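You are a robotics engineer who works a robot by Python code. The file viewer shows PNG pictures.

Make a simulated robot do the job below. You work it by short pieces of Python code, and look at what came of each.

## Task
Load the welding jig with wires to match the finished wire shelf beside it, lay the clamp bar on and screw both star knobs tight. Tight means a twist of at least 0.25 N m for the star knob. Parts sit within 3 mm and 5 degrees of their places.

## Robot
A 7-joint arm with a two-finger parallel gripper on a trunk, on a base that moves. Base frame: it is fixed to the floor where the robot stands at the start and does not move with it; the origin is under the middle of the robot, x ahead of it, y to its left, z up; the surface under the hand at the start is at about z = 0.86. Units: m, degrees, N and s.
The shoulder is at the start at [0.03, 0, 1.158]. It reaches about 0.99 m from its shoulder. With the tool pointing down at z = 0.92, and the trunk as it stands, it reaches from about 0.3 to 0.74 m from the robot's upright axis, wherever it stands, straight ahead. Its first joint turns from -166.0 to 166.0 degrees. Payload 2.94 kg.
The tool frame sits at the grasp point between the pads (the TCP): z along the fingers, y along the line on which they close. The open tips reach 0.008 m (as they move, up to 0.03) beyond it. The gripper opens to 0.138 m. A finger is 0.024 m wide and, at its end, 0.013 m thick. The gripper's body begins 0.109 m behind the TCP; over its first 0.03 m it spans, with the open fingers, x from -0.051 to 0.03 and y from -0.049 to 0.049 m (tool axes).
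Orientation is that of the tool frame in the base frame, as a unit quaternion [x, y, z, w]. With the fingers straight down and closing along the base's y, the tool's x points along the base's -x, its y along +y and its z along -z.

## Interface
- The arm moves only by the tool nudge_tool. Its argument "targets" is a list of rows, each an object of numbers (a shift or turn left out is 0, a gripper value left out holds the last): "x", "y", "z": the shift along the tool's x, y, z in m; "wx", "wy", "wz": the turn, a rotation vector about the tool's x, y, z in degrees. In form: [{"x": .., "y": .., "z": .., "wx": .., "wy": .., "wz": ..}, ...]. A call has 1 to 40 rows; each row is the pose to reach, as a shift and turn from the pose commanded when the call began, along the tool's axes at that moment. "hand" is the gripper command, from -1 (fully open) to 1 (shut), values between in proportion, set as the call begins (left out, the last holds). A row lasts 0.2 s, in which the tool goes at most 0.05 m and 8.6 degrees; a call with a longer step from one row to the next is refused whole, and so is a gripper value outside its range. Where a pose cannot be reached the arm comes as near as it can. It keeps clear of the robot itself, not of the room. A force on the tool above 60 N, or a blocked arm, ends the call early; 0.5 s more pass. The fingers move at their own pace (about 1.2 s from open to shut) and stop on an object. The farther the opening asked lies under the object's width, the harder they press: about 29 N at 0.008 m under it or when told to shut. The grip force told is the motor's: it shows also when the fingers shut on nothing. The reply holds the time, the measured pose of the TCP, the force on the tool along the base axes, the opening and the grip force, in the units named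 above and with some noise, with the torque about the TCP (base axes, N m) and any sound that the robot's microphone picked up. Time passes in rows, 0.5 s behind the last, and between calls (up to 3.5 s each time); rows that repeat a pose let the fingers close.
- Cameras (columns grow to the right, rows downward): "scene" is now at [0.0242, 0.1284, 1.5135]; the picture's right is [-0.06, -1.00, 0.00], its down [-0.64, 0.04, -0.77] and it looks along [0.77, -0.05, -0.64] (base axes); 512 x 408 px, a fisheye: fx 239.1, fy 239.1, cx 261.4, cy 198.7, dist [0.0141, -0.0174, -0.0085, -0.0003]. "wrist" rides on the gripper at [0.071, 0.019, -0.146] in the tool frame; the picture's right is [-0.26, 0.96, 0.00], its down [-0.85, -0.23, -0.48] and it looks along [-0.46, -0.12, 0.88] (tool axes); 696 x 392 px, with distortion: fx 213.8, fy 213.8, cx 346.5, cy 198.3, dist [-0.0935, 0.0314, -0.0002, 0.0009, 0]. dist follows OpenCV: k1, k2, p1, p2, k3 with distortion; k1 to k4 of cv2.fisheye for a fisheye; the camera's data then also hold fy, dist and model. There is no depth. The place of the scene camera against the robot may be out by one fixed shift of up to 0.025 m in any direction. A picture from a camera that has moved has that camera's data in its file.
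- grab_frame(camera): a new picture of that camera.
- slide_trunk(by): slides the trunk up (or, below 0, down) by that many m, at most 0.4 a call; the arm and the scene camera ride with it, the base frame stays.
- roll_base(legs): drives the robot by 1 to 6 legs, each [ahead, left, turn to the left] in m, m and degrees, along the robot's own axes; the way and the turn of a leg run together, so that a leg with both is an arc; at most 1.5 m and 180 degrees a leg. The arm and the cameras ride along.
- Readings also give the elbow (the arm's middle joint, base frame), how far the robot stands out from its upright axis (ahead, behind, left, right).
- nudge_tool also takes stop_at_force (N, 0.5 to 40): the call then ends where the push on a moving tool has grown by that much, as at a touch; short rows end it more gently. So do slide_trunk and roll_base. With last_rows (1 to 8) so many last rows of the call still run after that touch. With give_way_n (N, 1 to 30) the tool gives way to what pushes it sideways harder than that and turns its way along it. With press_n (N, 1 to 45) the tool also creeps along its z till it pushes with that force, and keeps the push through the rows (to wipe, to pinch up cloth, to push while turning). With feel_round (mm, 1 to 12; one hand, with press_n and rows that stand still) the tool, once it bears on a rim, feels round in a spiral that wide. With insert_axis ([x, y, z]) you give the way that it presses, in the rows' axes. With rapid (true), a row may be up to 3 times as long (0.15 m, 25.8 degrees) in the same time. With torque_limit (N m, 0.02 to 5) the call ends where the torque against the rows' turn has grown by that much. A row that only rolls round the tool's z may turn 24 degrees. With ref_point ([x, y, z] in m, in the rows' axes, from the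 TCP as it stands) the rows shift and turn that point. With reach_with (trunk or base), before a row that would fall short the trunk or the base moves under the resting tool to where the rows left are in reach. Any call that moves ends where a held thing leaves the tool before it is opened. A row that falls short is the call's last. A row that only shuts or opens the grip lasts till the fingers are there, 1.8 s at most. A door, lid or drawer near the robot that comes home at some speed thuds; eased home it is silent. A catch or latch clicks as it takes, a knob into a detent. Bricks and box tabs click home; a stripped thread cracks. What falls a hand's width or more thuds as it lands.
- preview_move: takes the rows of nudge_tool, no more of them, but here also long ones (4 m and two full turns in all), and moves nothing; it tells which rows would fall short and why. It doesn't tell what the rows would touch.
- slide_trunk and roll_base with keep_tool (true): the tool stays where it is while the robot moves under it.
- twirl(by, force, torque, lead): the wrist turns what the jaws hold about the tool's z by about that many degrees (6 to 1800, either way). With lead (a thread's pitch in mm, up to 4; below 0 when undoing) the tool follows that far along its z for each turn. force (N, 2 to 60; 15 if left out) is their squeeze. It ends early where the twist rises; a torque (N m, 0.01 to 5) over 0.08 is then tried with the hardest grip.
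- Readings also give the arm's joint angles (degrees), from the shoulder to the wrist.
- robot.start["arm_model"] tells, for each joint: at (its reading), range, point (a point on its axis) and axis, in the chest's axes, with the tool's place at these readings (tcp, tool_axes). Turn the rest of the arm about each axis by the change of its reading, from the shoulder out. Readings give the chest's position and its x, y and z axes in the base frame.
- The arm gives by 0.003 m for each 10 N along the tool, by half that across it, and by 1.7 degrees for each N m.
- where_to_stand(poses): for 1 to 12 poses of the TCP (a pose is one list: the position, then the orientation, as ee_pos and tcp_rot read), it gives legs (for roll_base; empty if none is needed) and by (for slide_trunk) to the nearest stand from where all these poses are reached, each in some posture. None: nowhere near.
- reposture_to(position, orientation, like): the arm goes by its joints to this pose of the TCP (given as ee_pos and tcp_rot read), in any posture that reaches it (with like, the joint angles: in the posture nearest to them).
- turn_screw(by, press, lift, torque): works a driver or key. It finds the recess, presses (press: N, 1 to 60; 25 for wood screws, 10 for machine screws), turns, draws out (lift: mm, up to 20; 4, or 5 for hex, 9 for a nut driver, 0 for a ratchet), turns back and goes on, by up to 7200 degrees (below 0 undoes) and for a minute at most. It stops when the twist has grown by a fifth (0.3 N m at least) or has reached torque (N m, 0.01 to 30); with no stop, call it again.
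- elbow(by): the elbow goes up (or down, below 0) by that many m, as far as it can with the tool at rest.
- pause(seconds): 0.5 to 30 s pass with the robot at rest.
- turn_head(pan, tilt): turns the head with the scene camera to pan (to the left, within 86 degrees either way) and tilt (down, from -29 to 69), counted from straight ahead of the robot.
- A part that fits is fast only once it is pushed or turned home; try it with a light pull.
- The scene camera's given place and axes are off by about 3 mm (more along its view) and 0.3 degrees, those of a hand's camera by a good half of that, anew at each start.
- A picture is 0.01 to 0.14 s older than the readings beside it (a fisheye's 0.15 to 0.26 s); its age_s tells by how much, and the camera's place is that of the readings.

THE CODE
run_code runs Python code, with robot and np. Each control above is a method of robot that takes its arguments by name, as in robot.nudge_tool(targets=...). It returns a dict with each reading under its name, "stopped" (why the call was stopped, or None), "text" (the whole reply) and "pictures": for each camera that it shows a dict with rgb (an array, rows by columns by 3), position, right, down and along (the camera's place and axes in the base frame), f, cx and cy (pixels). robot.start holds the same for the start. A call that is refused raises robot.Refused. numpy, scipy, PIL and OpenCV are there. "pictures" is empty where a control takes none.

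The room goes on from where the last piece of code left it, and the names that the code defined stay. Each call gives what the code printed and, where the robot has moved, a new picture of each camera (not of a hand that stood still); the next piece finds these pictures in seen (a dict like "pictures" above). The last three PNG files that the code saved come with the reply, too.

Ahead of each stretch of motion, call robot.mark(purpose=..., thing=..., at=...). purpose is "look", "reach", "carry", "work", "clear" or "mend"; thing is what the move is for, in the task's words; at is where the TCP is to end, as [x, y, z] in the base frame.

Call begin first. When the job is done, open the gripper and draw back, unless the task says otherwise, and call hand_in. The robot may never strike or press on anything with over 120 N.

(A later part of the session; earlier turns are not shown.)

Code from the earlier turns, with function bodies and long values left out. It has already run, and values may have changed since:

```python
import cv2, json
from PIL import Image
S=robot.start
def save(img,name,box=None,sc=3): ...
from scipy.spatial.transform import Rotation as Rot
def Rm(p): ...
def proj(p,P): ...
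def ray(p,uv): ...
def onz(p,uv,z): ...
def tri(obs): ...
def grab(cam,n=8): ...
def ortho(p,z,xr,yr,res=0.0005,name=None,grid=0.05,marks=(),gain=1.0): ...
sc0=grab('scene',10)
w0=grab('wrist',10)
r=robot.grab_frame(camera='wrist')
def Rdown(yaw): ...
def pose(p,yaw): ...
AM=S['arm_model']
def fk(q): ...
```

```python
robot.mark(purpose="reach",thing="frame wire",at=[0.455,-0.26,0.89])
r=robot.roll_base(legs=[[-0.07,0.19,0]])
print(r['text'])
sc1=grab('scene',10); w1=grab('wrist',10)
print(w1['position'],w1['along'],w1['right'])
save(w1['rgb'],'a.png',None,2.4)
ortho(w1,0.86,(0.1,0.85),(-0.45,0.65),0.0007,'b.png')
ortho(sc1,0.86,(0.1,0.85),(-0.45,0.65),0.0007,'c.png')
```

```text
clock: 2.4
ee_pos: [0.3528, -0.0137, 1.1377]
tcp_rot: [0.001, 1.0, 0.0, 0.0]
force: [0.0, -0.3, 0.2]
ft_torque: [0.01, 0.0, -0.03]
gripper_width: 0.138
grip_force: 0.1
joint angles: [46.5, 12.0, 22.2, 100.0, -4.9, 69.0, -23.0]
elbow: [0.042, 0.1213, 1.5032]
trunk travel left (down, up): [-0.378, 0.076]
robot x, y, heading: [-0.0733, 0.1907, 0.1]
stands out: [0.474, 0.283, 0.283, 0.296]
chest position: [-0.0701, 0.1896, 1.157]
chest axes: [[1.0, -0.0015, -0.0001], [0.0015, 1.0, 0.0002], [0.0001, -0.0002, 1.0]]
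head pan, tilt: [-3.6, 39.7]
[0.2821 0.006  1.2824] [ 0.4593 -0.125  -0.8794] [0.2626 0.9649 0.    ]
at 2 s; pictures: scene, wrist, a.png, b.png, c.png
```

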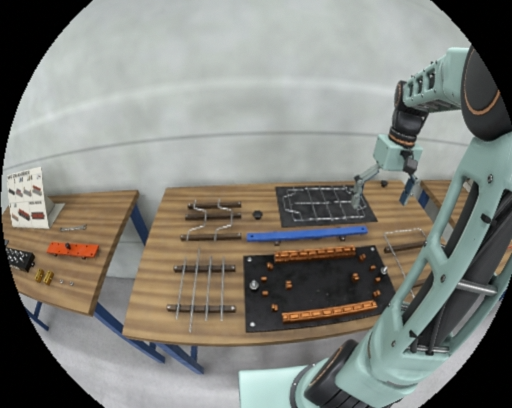

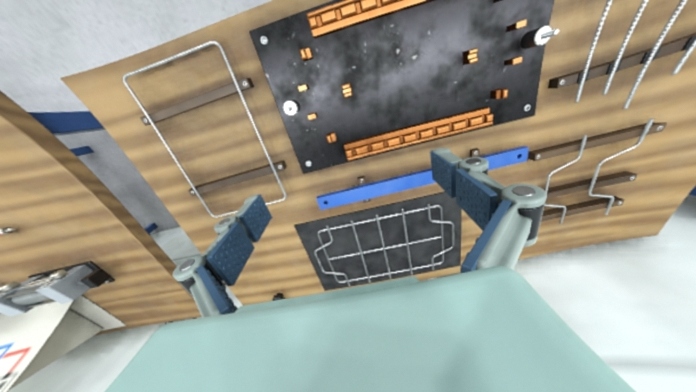

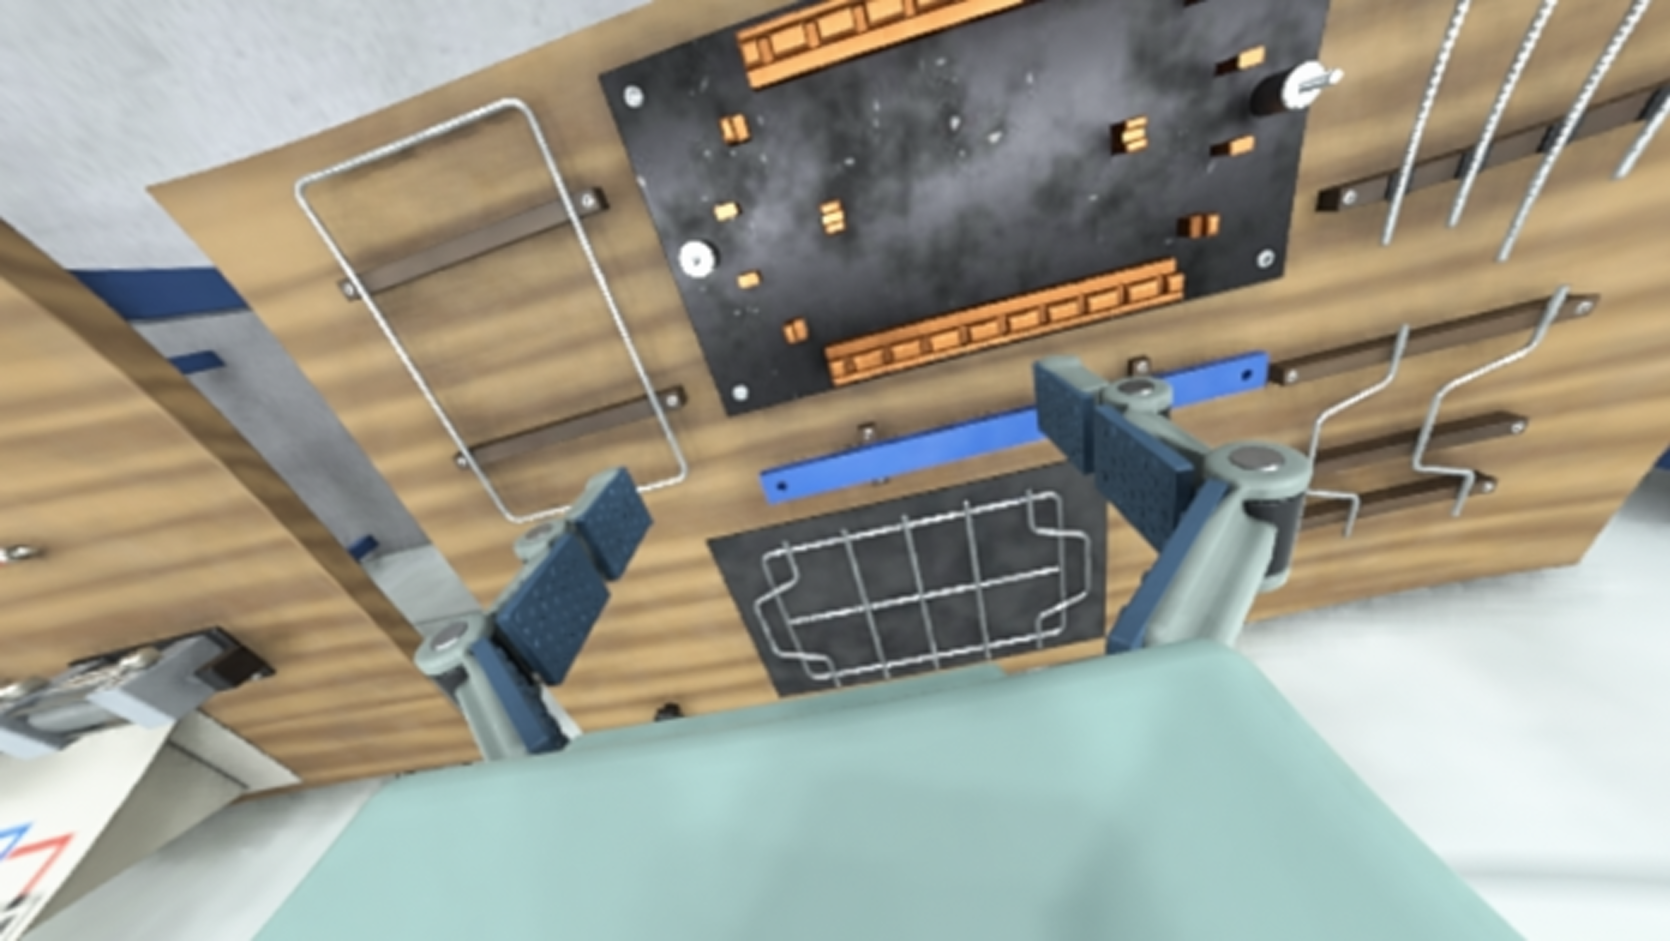

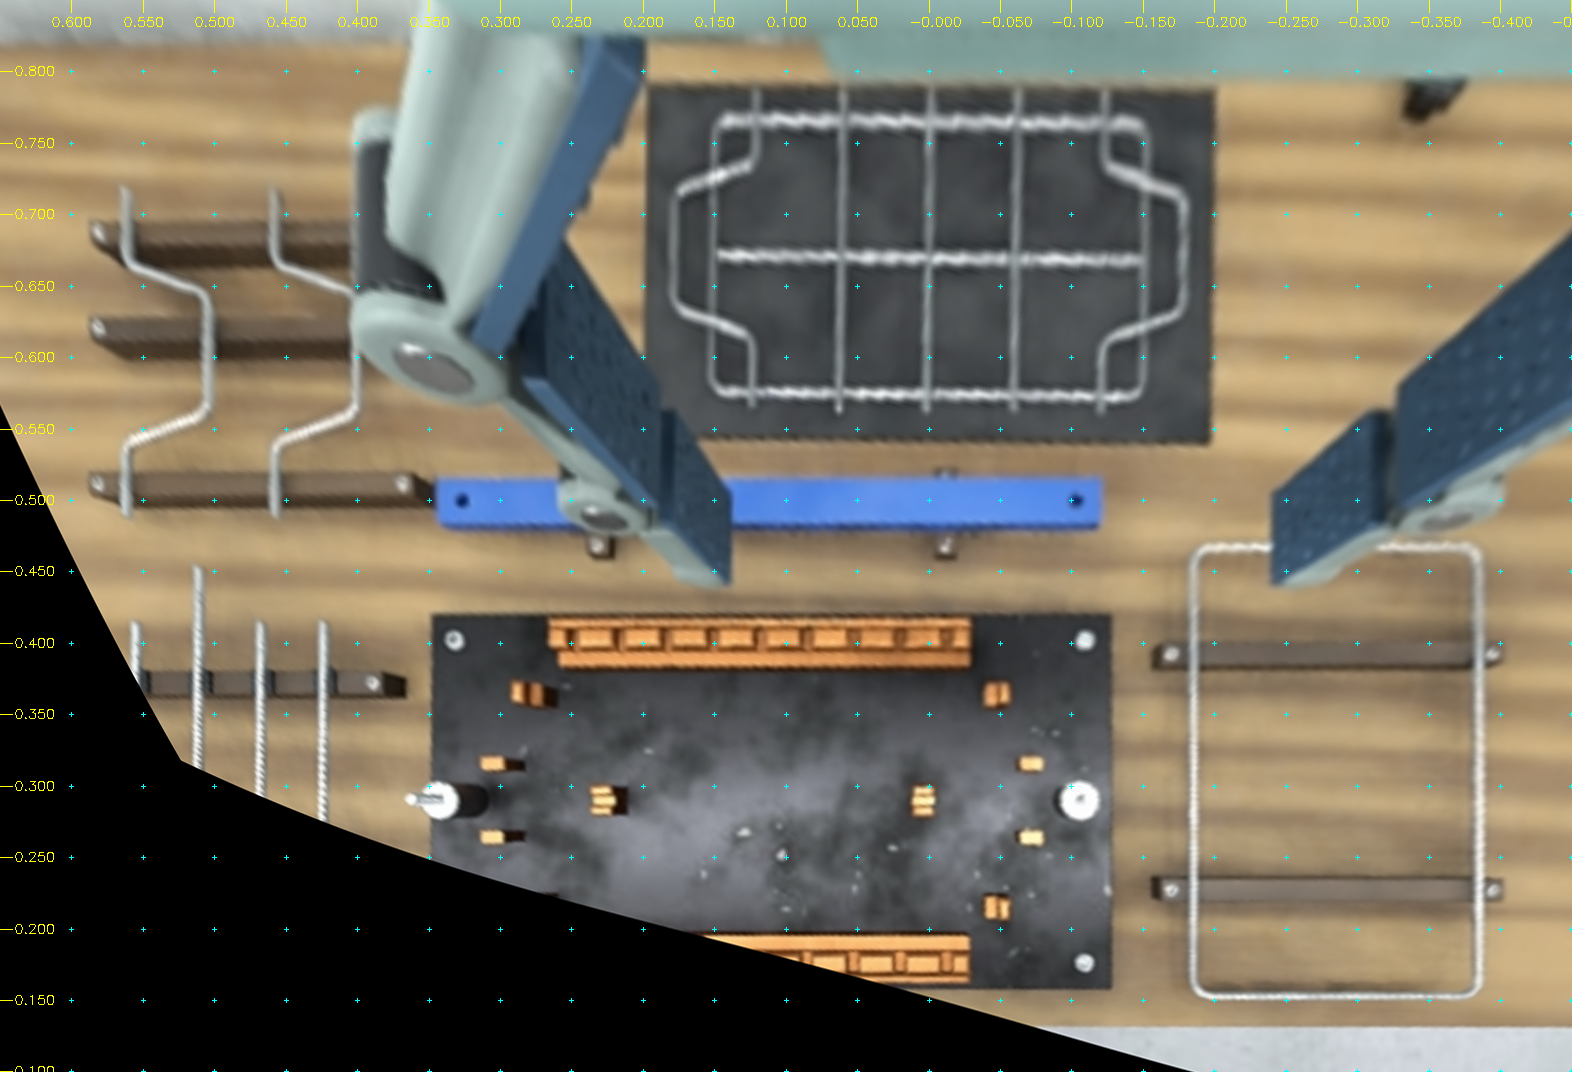

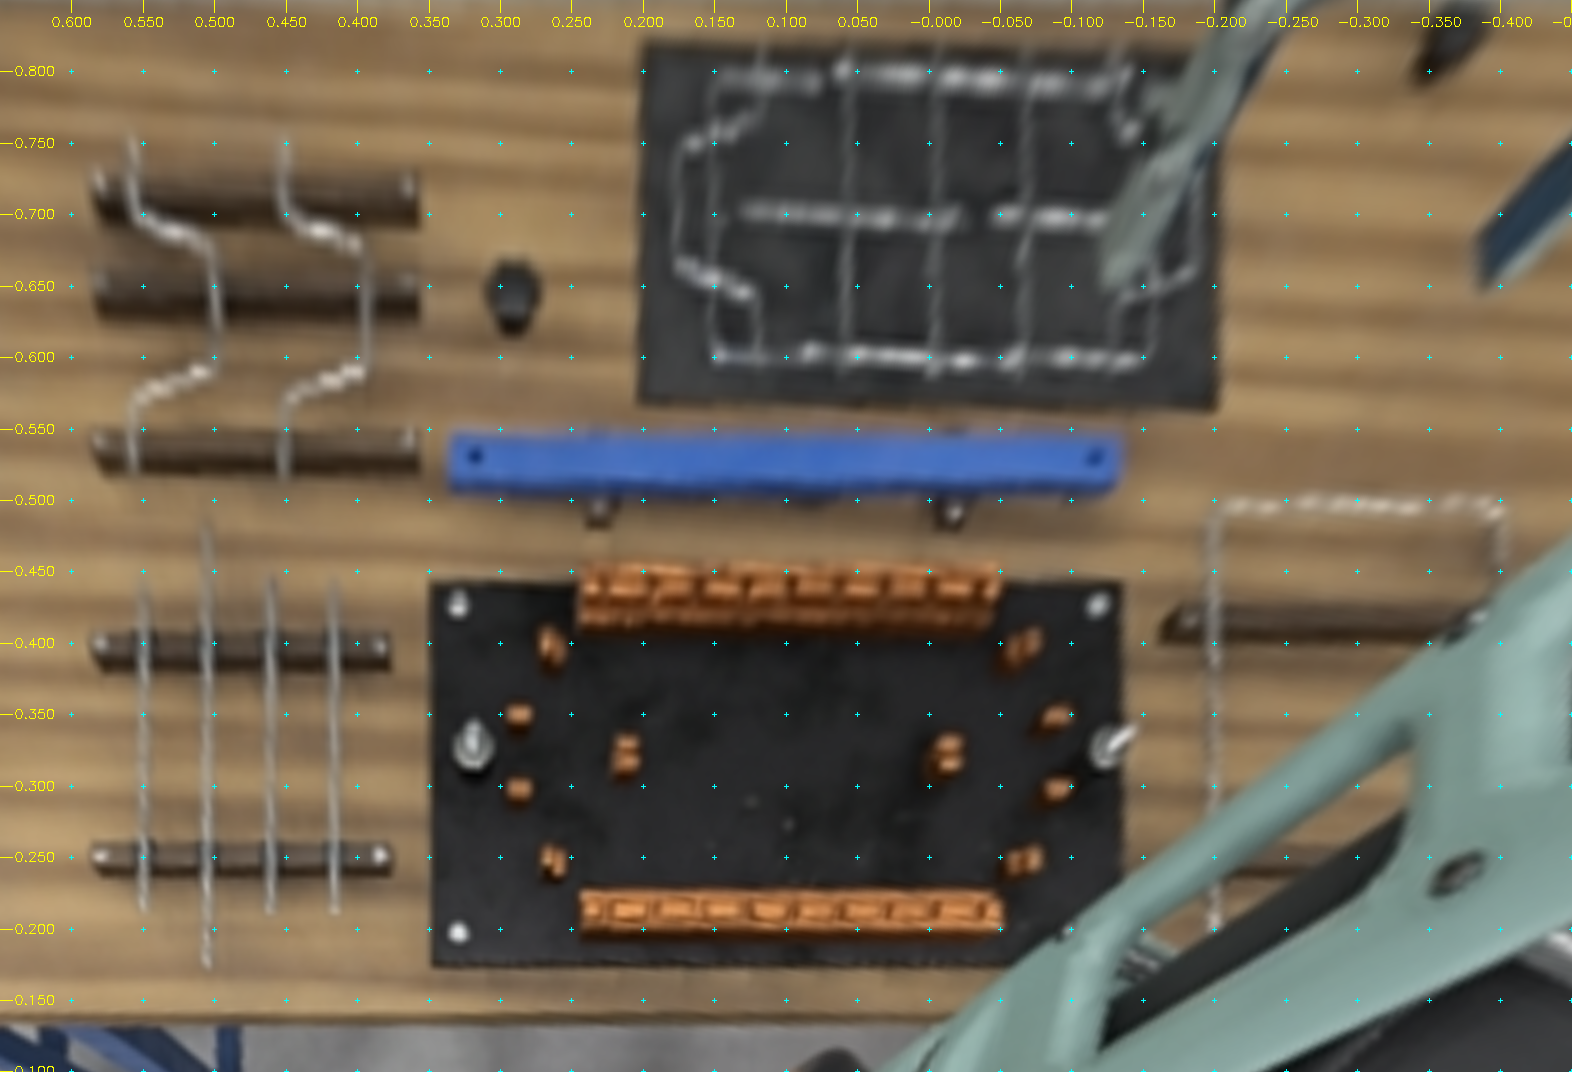

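```python
for i in range(3):
    p=robot.grab_frame(camera='wrist')['pictures']['wrist']; print(p['position'],p['along'],p['rgb'][100,300])
def zoom(p,box,sc,name=None,pts=(),lines=(),gamma=1.0,step=10):
    x0,y0,x1,y1=box
    im=cv2.resize(p['rgb'][y0:y1,x0:x1],None,fx=sc,fy=sc,interpolation=cv2.INTER_LANCZOS4)
    if gamma!=1: im=np.clip(255*(im/255.)**gamma,0,255).astype(np.uint8)
    im=np.ascontiguousarray(im)
    f=lambda uv:(int(round((uv[0]-x0+0.5)*sc-0.5)),int(round((uv[1]-y0+0.5)*sc-0.5)))
    for u in range((x0//step+1)*step,x1,step):
        c=f((u,0))[0];cv2.line(im,(c,0),(c,8),(255,255,0),1);cv2.putText(im,str(u),(c-12,20),0,0.4,(255,255,0),1)
    for v in range((y0//step+1)*step,y1,step):
        c=f((0,v))[1];cv2.line(im,(0,c),(8,c),(255,255,0),1);cv2.putText(im,str(v),(10,c+4),0,0.4,(255,255,0),1)
    for P in pts: cv2.drawMarker(im,f(proj(p,P)),(255,0,0),0,9,1)
    for L in lines:
        L=np.asarray(L,float)
        D=np.concatenate([np.linspace(a,b,8) for a,b in zip(L[:-1],L[1:])])
        cv2.polylines(im,[np.array([f(u) for u in proj(p,D)],np.int32)],False,(0,255,0),1,cv2.LINE_AA)
    if name: Image.fromarray(im).save(name)
    return im
def zpx(box,sc,xy): return ((xy[0]+0.5)/sc-0.5+box[0],(xy[1]+0.5)/sc-0.5+box[1])
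zoom(w1,(440,0,580,140),9,'a.png')
zoom(w1,(270,0,410,170),8,'b.png')
zoom(w0,(370,0,510,110),9,'c.png')
```

```text
[0.2821 0.006  1.2824] [ 0.4593 -0.125  -0.8794] [85 88 91]
[0.2821 0.006  1.2824] [ 0.4593 -0.125  -0.8794] [91 94 96]
[0.2821 0.006  1.2824] [ 0.4593 -0.125  -0.8794] [87 89 91]
at 2 s; pictures: a.png, b.png, c.png
```

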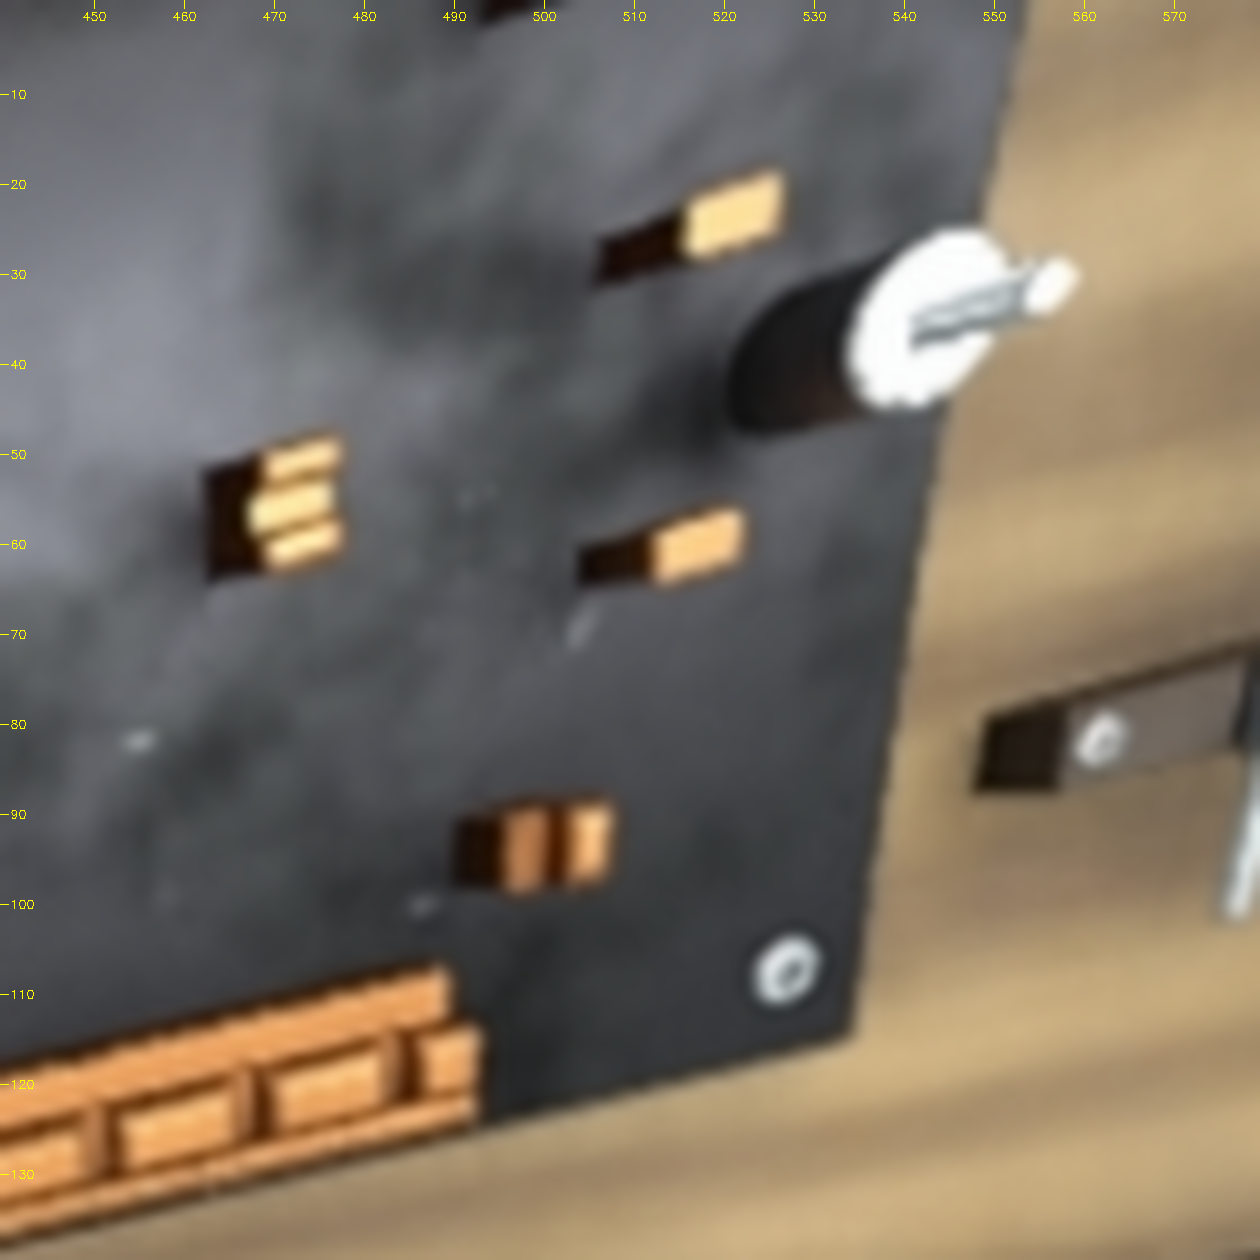

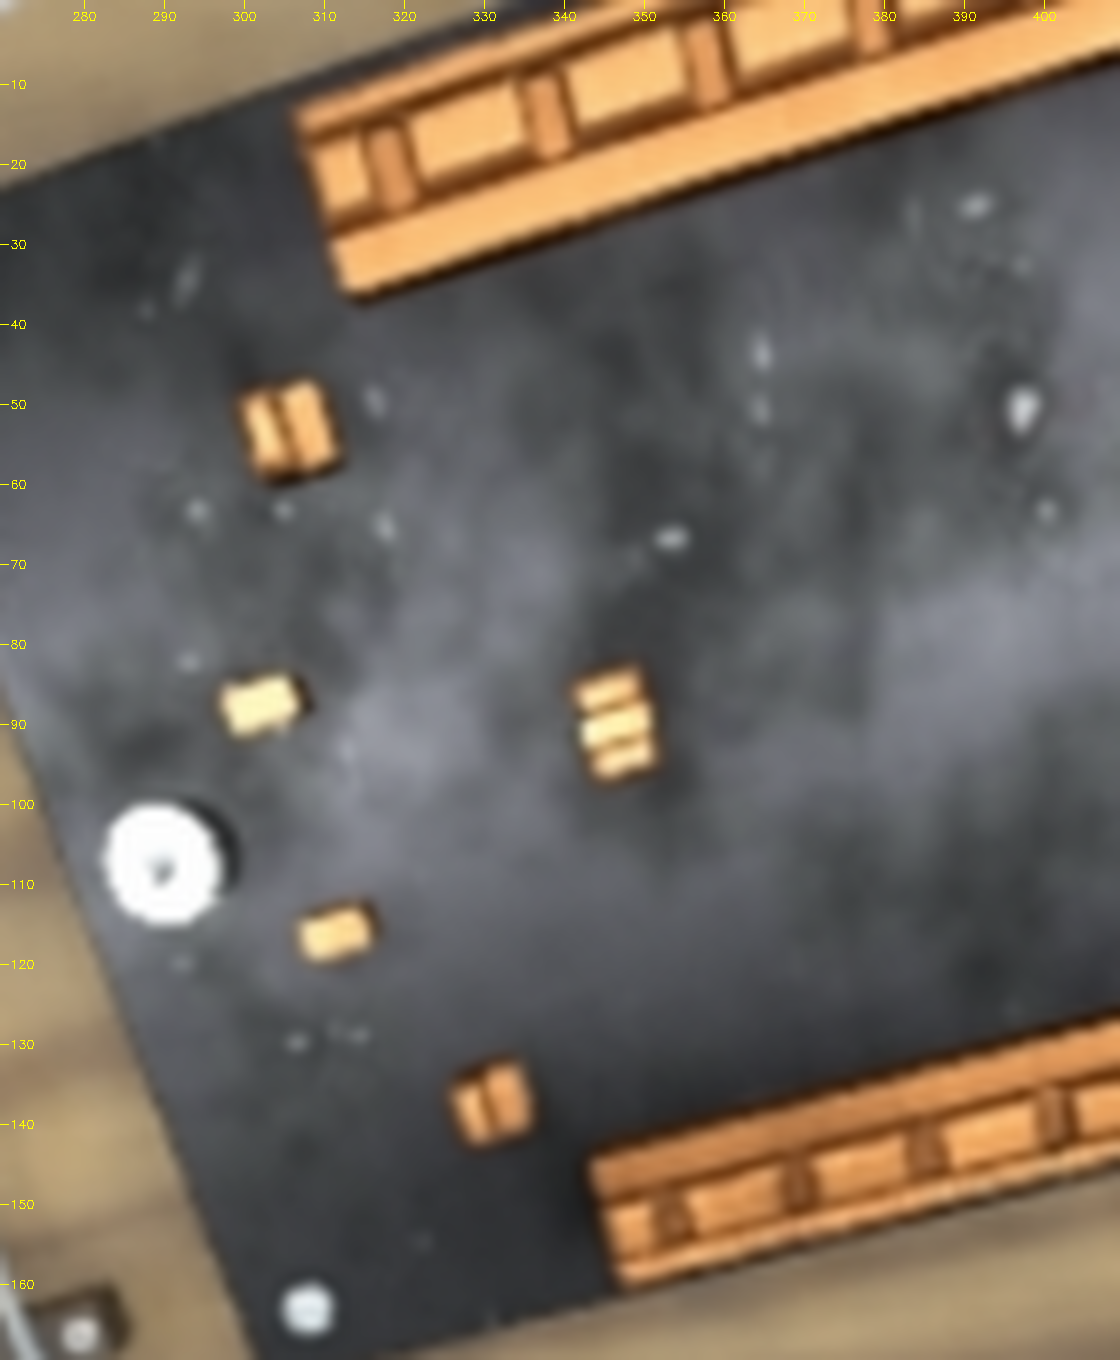

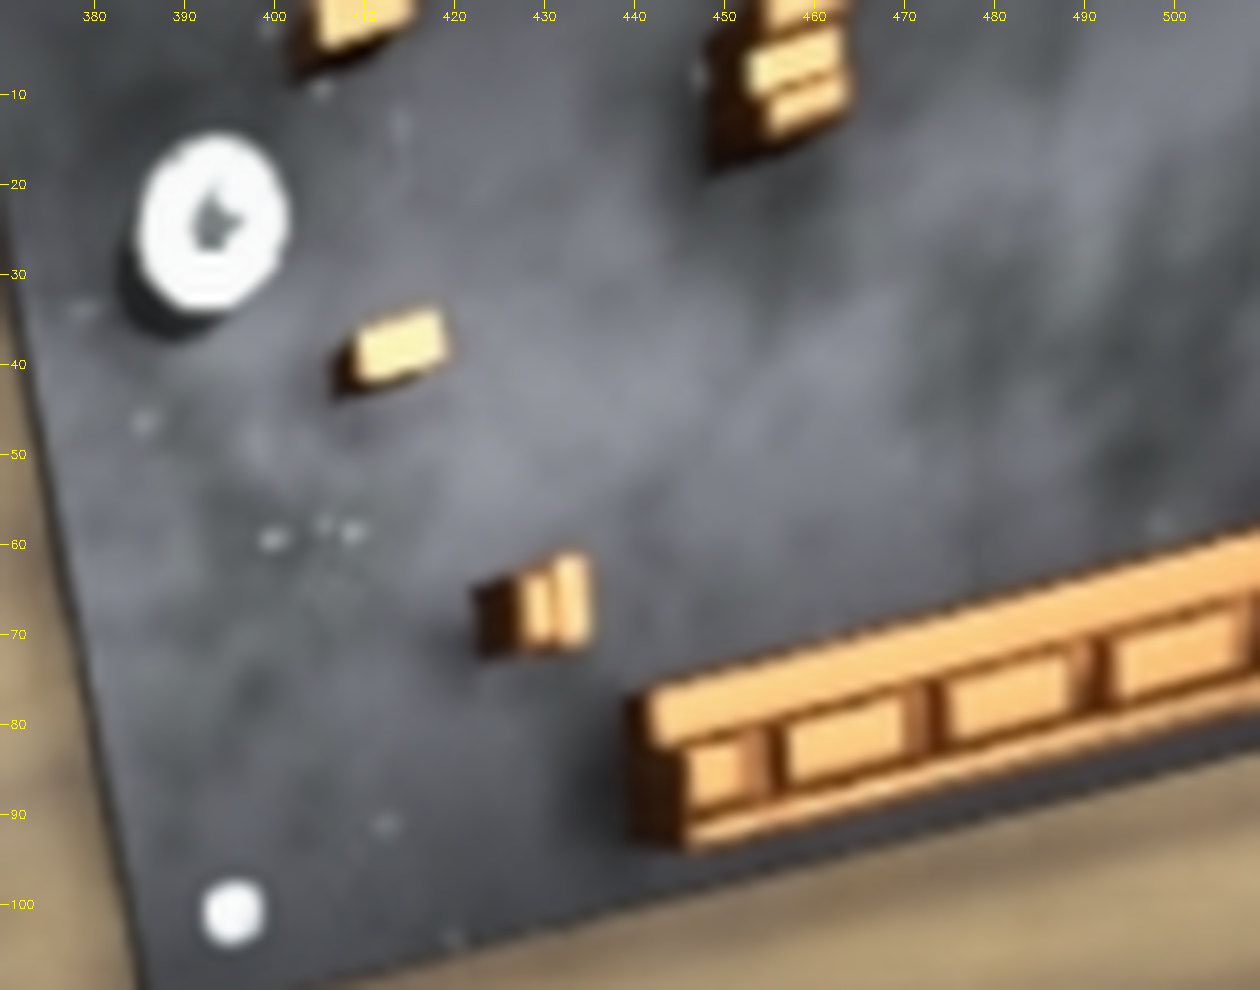

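```python
B1=(270,0);B0=(370,0)
F={'stud sh':((163,864),(214,223)),'hpost':((336,933),(402,346)),'screw':((308,1309),(233,913)),'fork c':((617,725),(795,62)),'fork prong':((625,760),(808,106)),
'ledge corner':((590,1160),(650,692)),'L ledge':((510,1098),(573,600)),'L stop':((472,1110),(538,608)),'spatter':((297,1042),(273,540)),'tooth1':((735,1200),(846,741)),'outer wall':((622,1280),(690,840))}
for k,(a,b) in F.items():
    X,e=tri([(w1,zpx(B1,8,a)),(w0,zpx(B0,9,b))]);print(k,np.round(X,4),e)
ortho(w1,0.885,(0.13,0.49),(-0.41,-0.12),0.0004,'a.png')
ortho(w0,0.885,(0.13,0.49),(-0.41,-0.12),0.0004,'b.png')
ortho(w1,0.885,(0.15,0.43),(-0.14,0.36),0.0003,'c.png',grid=0.02)
```

```text
stud sh [ 0.2897 -0.095   0.8981] [array([0.25, 0.3 ]), array([-0.24, -0.44])]
hpost [ 0.3138 -0.0654  0.8916] [array([0.26, 0.33]), array([-0.25, -0.45])]
screw [ 0.3993 -0.1059  0.8716] [array([0.22, 0.28]), array([-0.25, -0.36])]
fork c [0.2901 0.0045 0.8868] [array([0.27, 0.4 ]), array([-0.23, -0.57])]
fork prong [0.297  0.0044 0.8911] [array([0.28, 0.41]), array([-0.24, -0.58])]
ledge corner [ 0.3785 -0.026   0.8854] [array([0.24, 0.34]), array([-0.26, -0.43])]
L ledge [ 0.3595 -0.0395  0.8877] [array([0.34, 0.47]), array([-0.34, -0.6 ])]
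L stop [ 0.359  -0.0479  0.8931] [array([0.41, 0.58]), array([-0.41, -0.73])]
spatter [ 0.3365 -0.0866  0.8692] [array([0.23, 0.29]), array([-0.24, -0.39])]
tooth1 [0.3941 0.0047 0.8958] [array([0.37, 0.56]), array([-0.39, -0.68])]
outer wall [ 0.4047 -0.0255  0.8975] [array([0.18, 0.24]), array([-0.2 , -0.31])]
at 2 s; pictures: a.png, b.png, c.png
```

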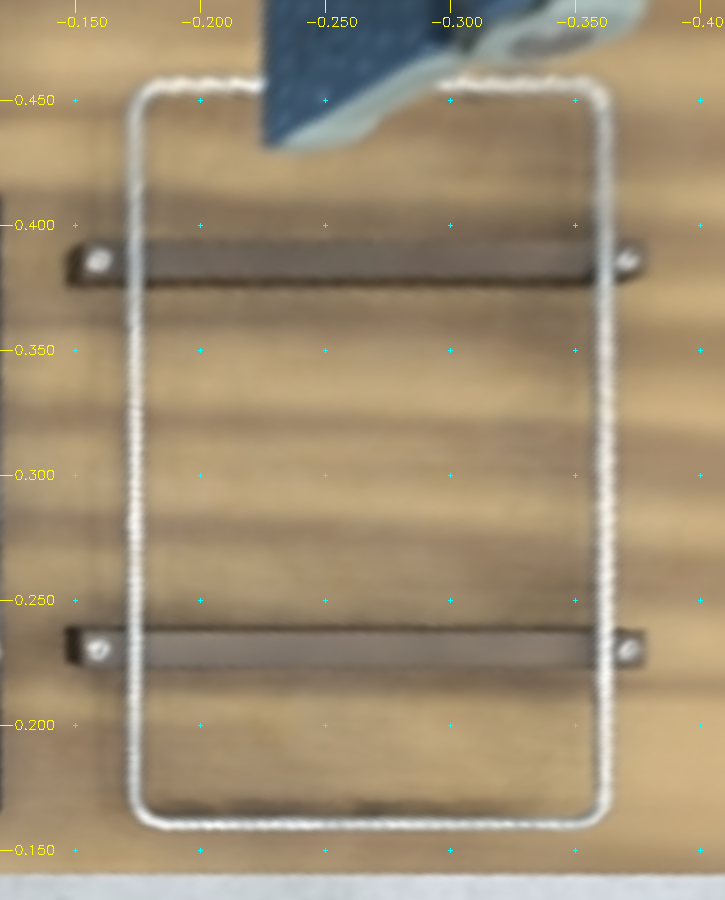

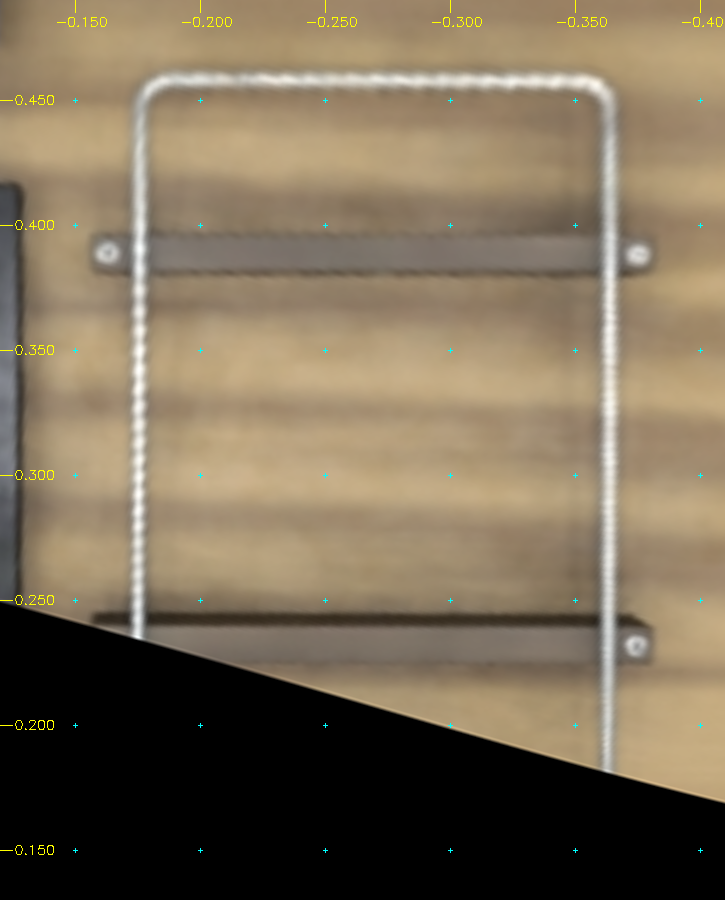

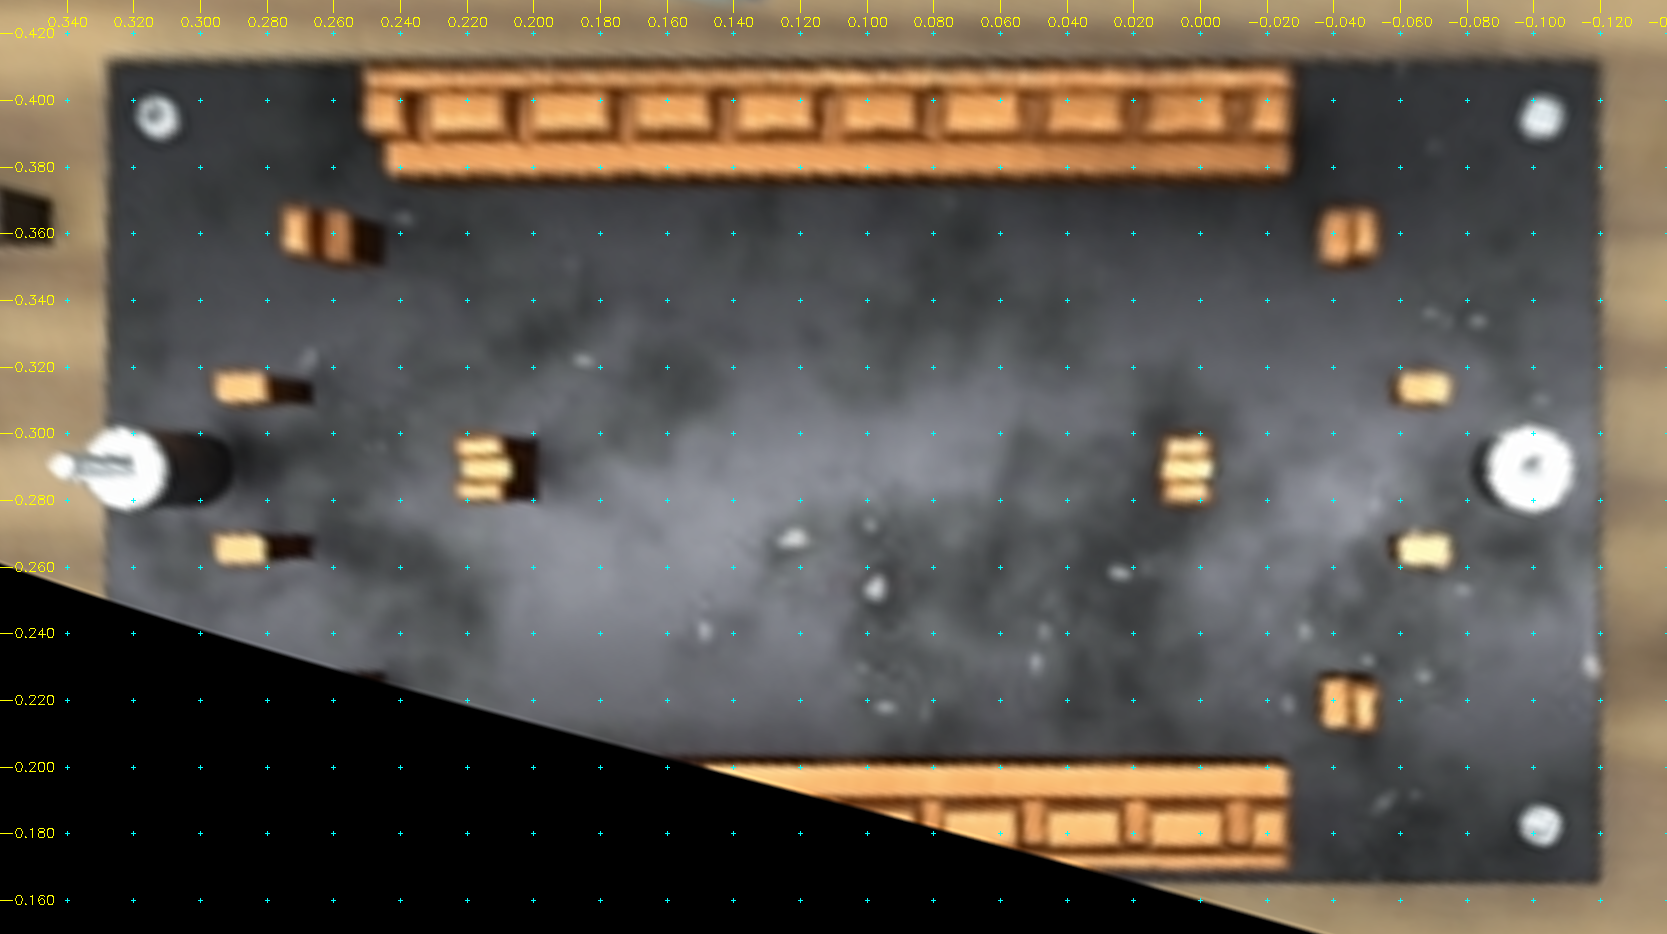

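```python
from scipy.spatial.transform import Slerp
last=r
def cur(): return np.array(last['ee_pos'],float),Rot.from_quat(last['tcp_rot'])
def yawof(R):
    m=R.as_matrix(); return np.degrees(np.arctan2(-m[0,1],m[1,1]))
def handfor(w): return float(np.clip(1-2*w/0.138,-1,1))
def path(p0,R0,wps,v=0.04,w=7.5,blend=0.03,ease=True):
    # wps: list of (pos, Rot); rounded polyline, eased in and out; v,w = most per row
    P=[np.array(p0,float)]+[np.array(a,float) for a,b in wps]; Rs=[R0]+[b for a,b in wps]
    c=[max(np.linalg.norm(P[i+1]-P[i])/v,np.degrees((Rs[i].inv()*Rs[i+1]).magnitude())/w,1e-3) for i in range(len(wps))]
    T=np.r_[0,np.cumsum(c)]; P=np.array(P); sl=Slerp(T,Rot.concatenate(Rs))
    L=T[-1]; h=min(1.6,L) if ease else 1e-3
    # box-filter the timed polyline: rounds corners, eases ends
    n=max(1,int(np.ceil(L+h-1e-6))); out=[]
    for k in range(1,n+1):
        t=k*(L+h)/n; ts=np.clip(np.linspace(t-h,t,21),0,L)
        p=np.stack([np.interp(ts,T,P[:,j]) for j in range(3)],1).mean(0)
        out.append((p,sl(ts).mean()))
    return out
def rows_of(poses,p0,R0):
    rows=[]
    for p,R in poses:
        d=R0.inv().apply(p-p0); wv=np.degrees((R0.inv()*R).as_rotvec())
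        rows.append(dict(x=float(d[0]),y=float(d[1]),z=float(d[2]),wx=float(wv[0]),wy=float(wv[1]),wz=float(wv[2])))
    return rows
def brief(r):
    R=Rot.from_quat(r['tcp_rot']); z=R.as_matrix()[:,2]
    print('t',r.get('clock'),'pos',r['ee_pos'],'yaw %.2f'%yawof(R),'z',np.round(z,4),'F',r['force'],'T',r['ft_torque'],'w',r['gripper_width'],'g',r['grip_force'],'q',r['joint angles'],'stopped',r['stopped'])
    known=('clock','ee_pos','tcp_rot','force:','ft_torque','gripper_width','grip_force','joint angles','elbow','trunk travel','robot x','stands out','chest','head pan')
    for l in r['text'].split('\n'):
        if not l.startswith(known): print('  >>',l)
def go(wps,hand=None,v=0.04,w=7.5,hold=0,preview=False,start=None,ease=True,**kw):
    global last
    p0,R0=cur() if start is None else start
    ps=path(p0,R0,wps,v,w,ease=ease); ps+=[ps[-1]]*hold
    rows=rows_of(ps,p0,R0)
    if preview:
        t=robot.preview_move(targets=rows); print(len(rows),t['text']); return t
    if hand is not None: kw['hand']=hand
    last=robot.nudge_tool(targets=rows,**kw); brief(last); return last
wp=[((0.20,-0.15,1.02),Rdown(36)),((0.164,-0.179,0.975),Rdown(45))]
go(wp,preview=True)
robot.mark(purpose="reach",thing="frame wire",at=[0.164,-0.179,0.905])
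go(wp,hand=handfor(0.04))
w2=grab('wrist',10)
save(w2['rgb'],'a.png',None,2.4)
ortho(w2,0.8815,(0.11,0.49),(-0.41,0.1),0.0004,'b.png')
```

```text
10 every row is in reach
t 4.8 pos [0.1639, -0.1778, 0.9758] yaw 45.18 z [ 0.0037  0.0015 -1.    ] F [-0.1, 0.4, 1.3] T [0.0, 0.03, -0.01] w 0.0395 g 0.0 q [73.5, 21.3, 14.4, 116.6, -7.4, 42.9, -100.0] stopped None
  >> joints allow a turn about the tool's z of: [330.0, -120.0]
at 5 s; pictures: scene, wrist, a.png, b.png
```

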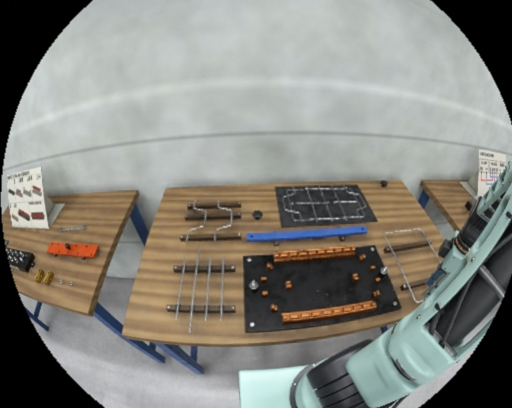

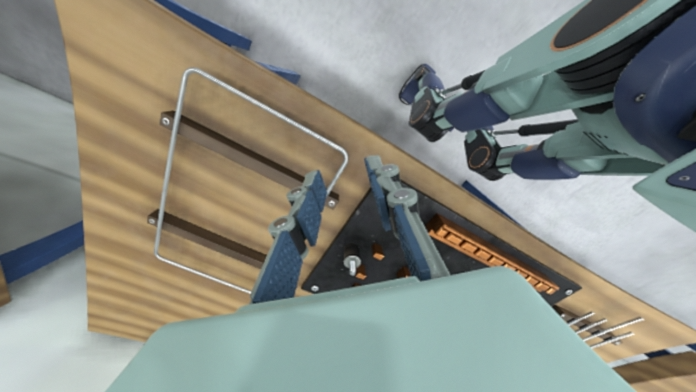

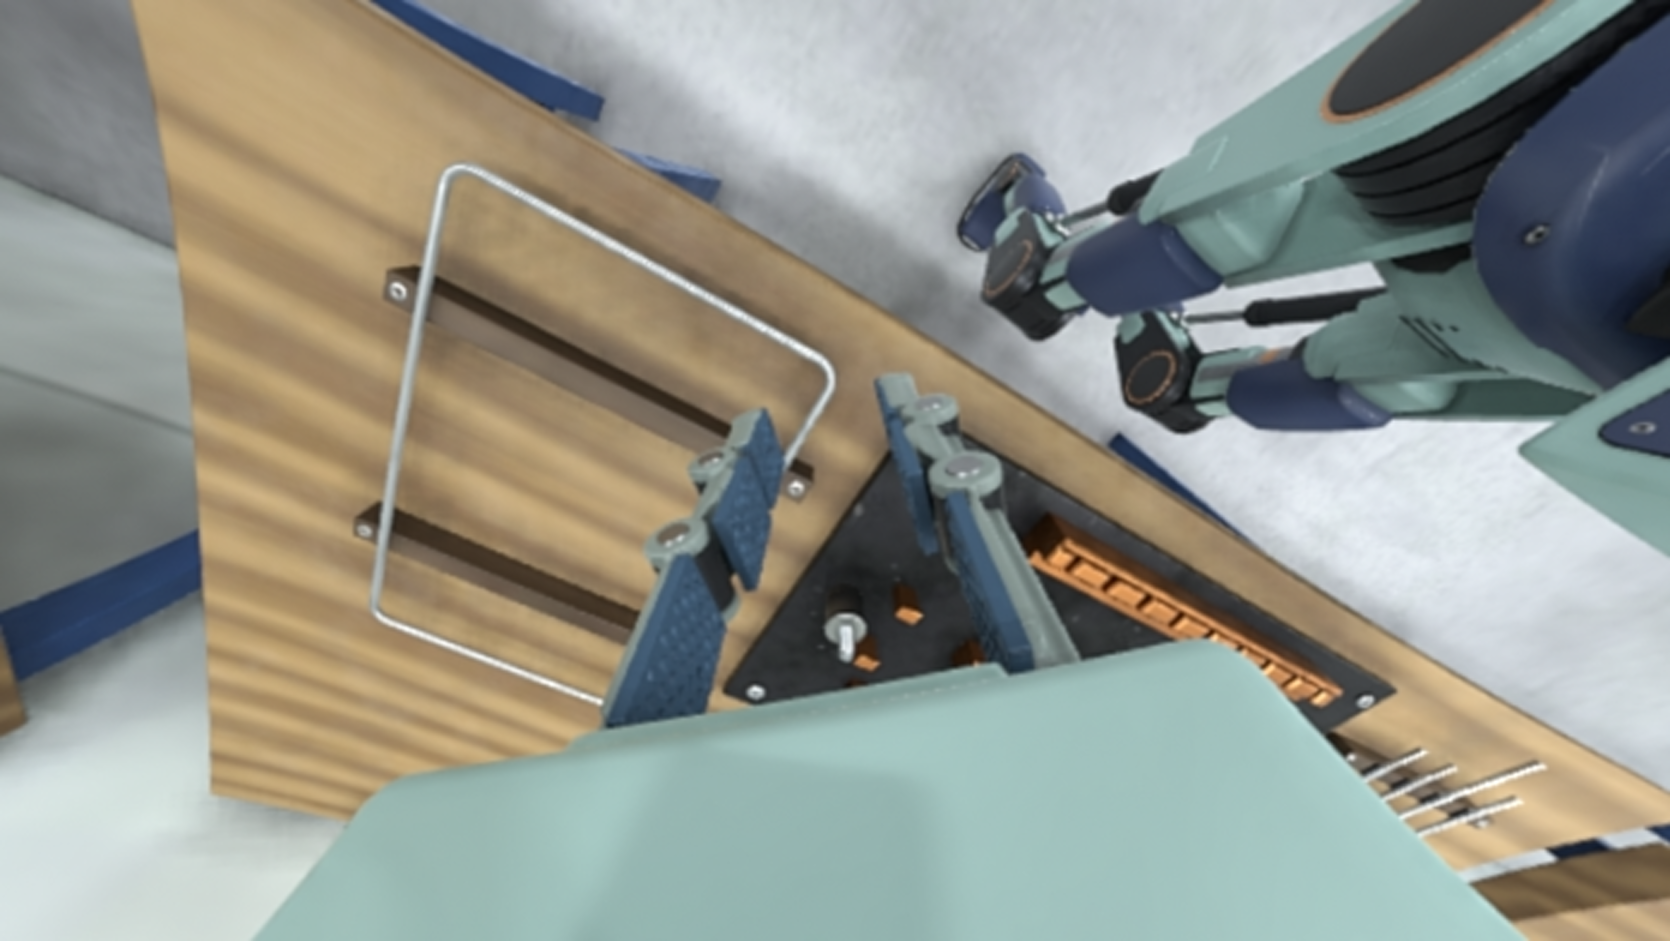

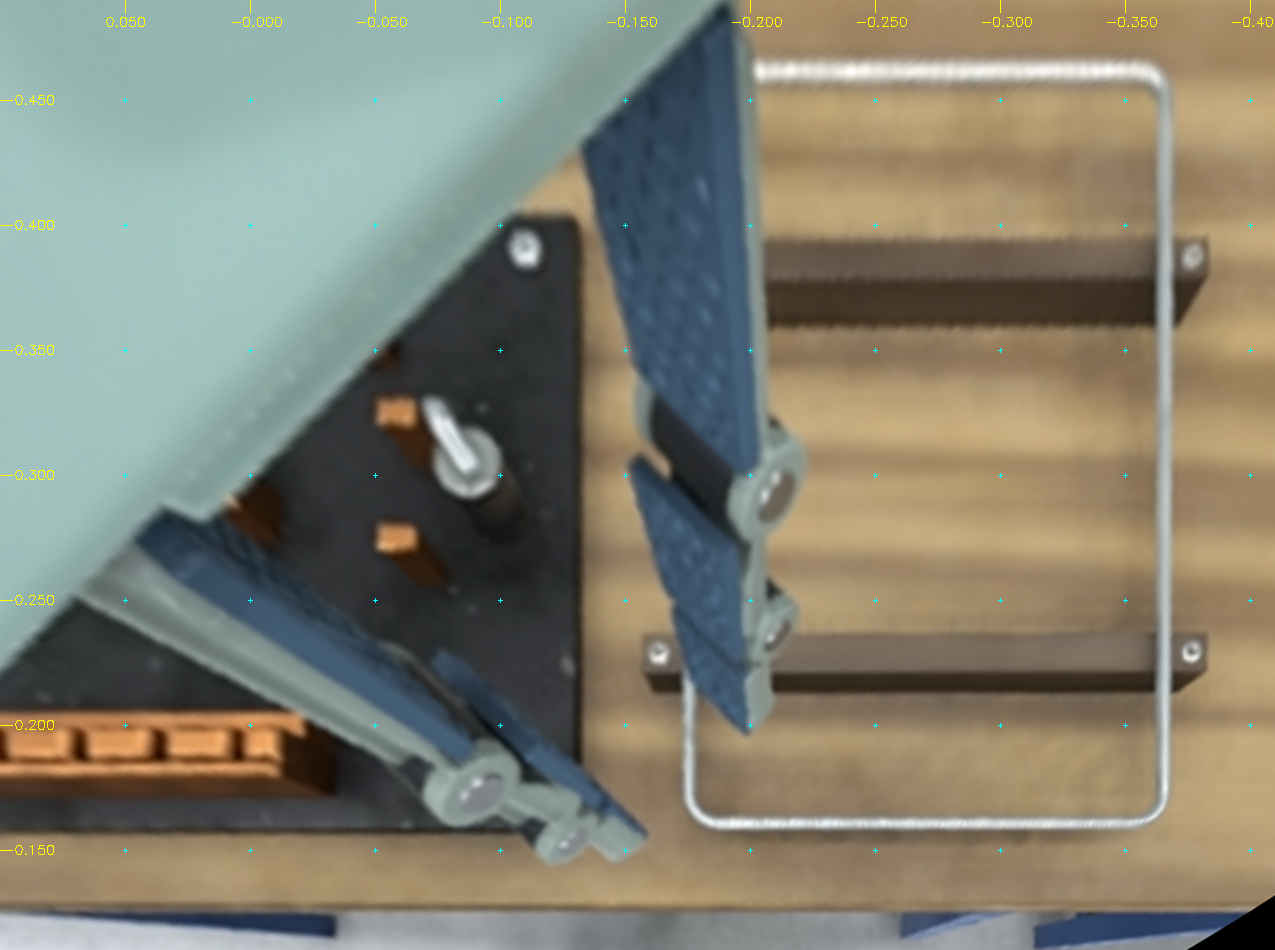

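```python
r2=last
zoom(w2,(290,140,410,240),12,'a.png')
zoom(w1,(225,135,465,240),7,'b.png')
def cam_in_tool(r,p):
    R=Rot.from_quat(r['tcp_rot']); return R.inv().apply(p['position']-np.array(r['ee_pos'])), Rm(p)@R.as_matrix()
for rr,pp in ((S,S['pictures']['wrist']),(r2,r2['pictures']['wrist']),(r2,w2),(r2,seen['wrist']),(S,w0)):
    a,b=cam_in_tool(rr,pp);print(np.round(a,4),np.round(b,4).tolist(),pp['position'])
```

```text
Traceback (most recent call last):
  File "code9", line 7, in <module>
    for rr,pp in ((S,S['pictures']['wrist']),(r2,r2['pictures']['wrist']),(r2,w2),(r2,seen['wrist']),(S,w0)):
                                                 ~~~~~~~~~~~~~~^^^^^^^^^
KeyError: 'wrist'
at 5 s; pictures: a.png, b.png
```

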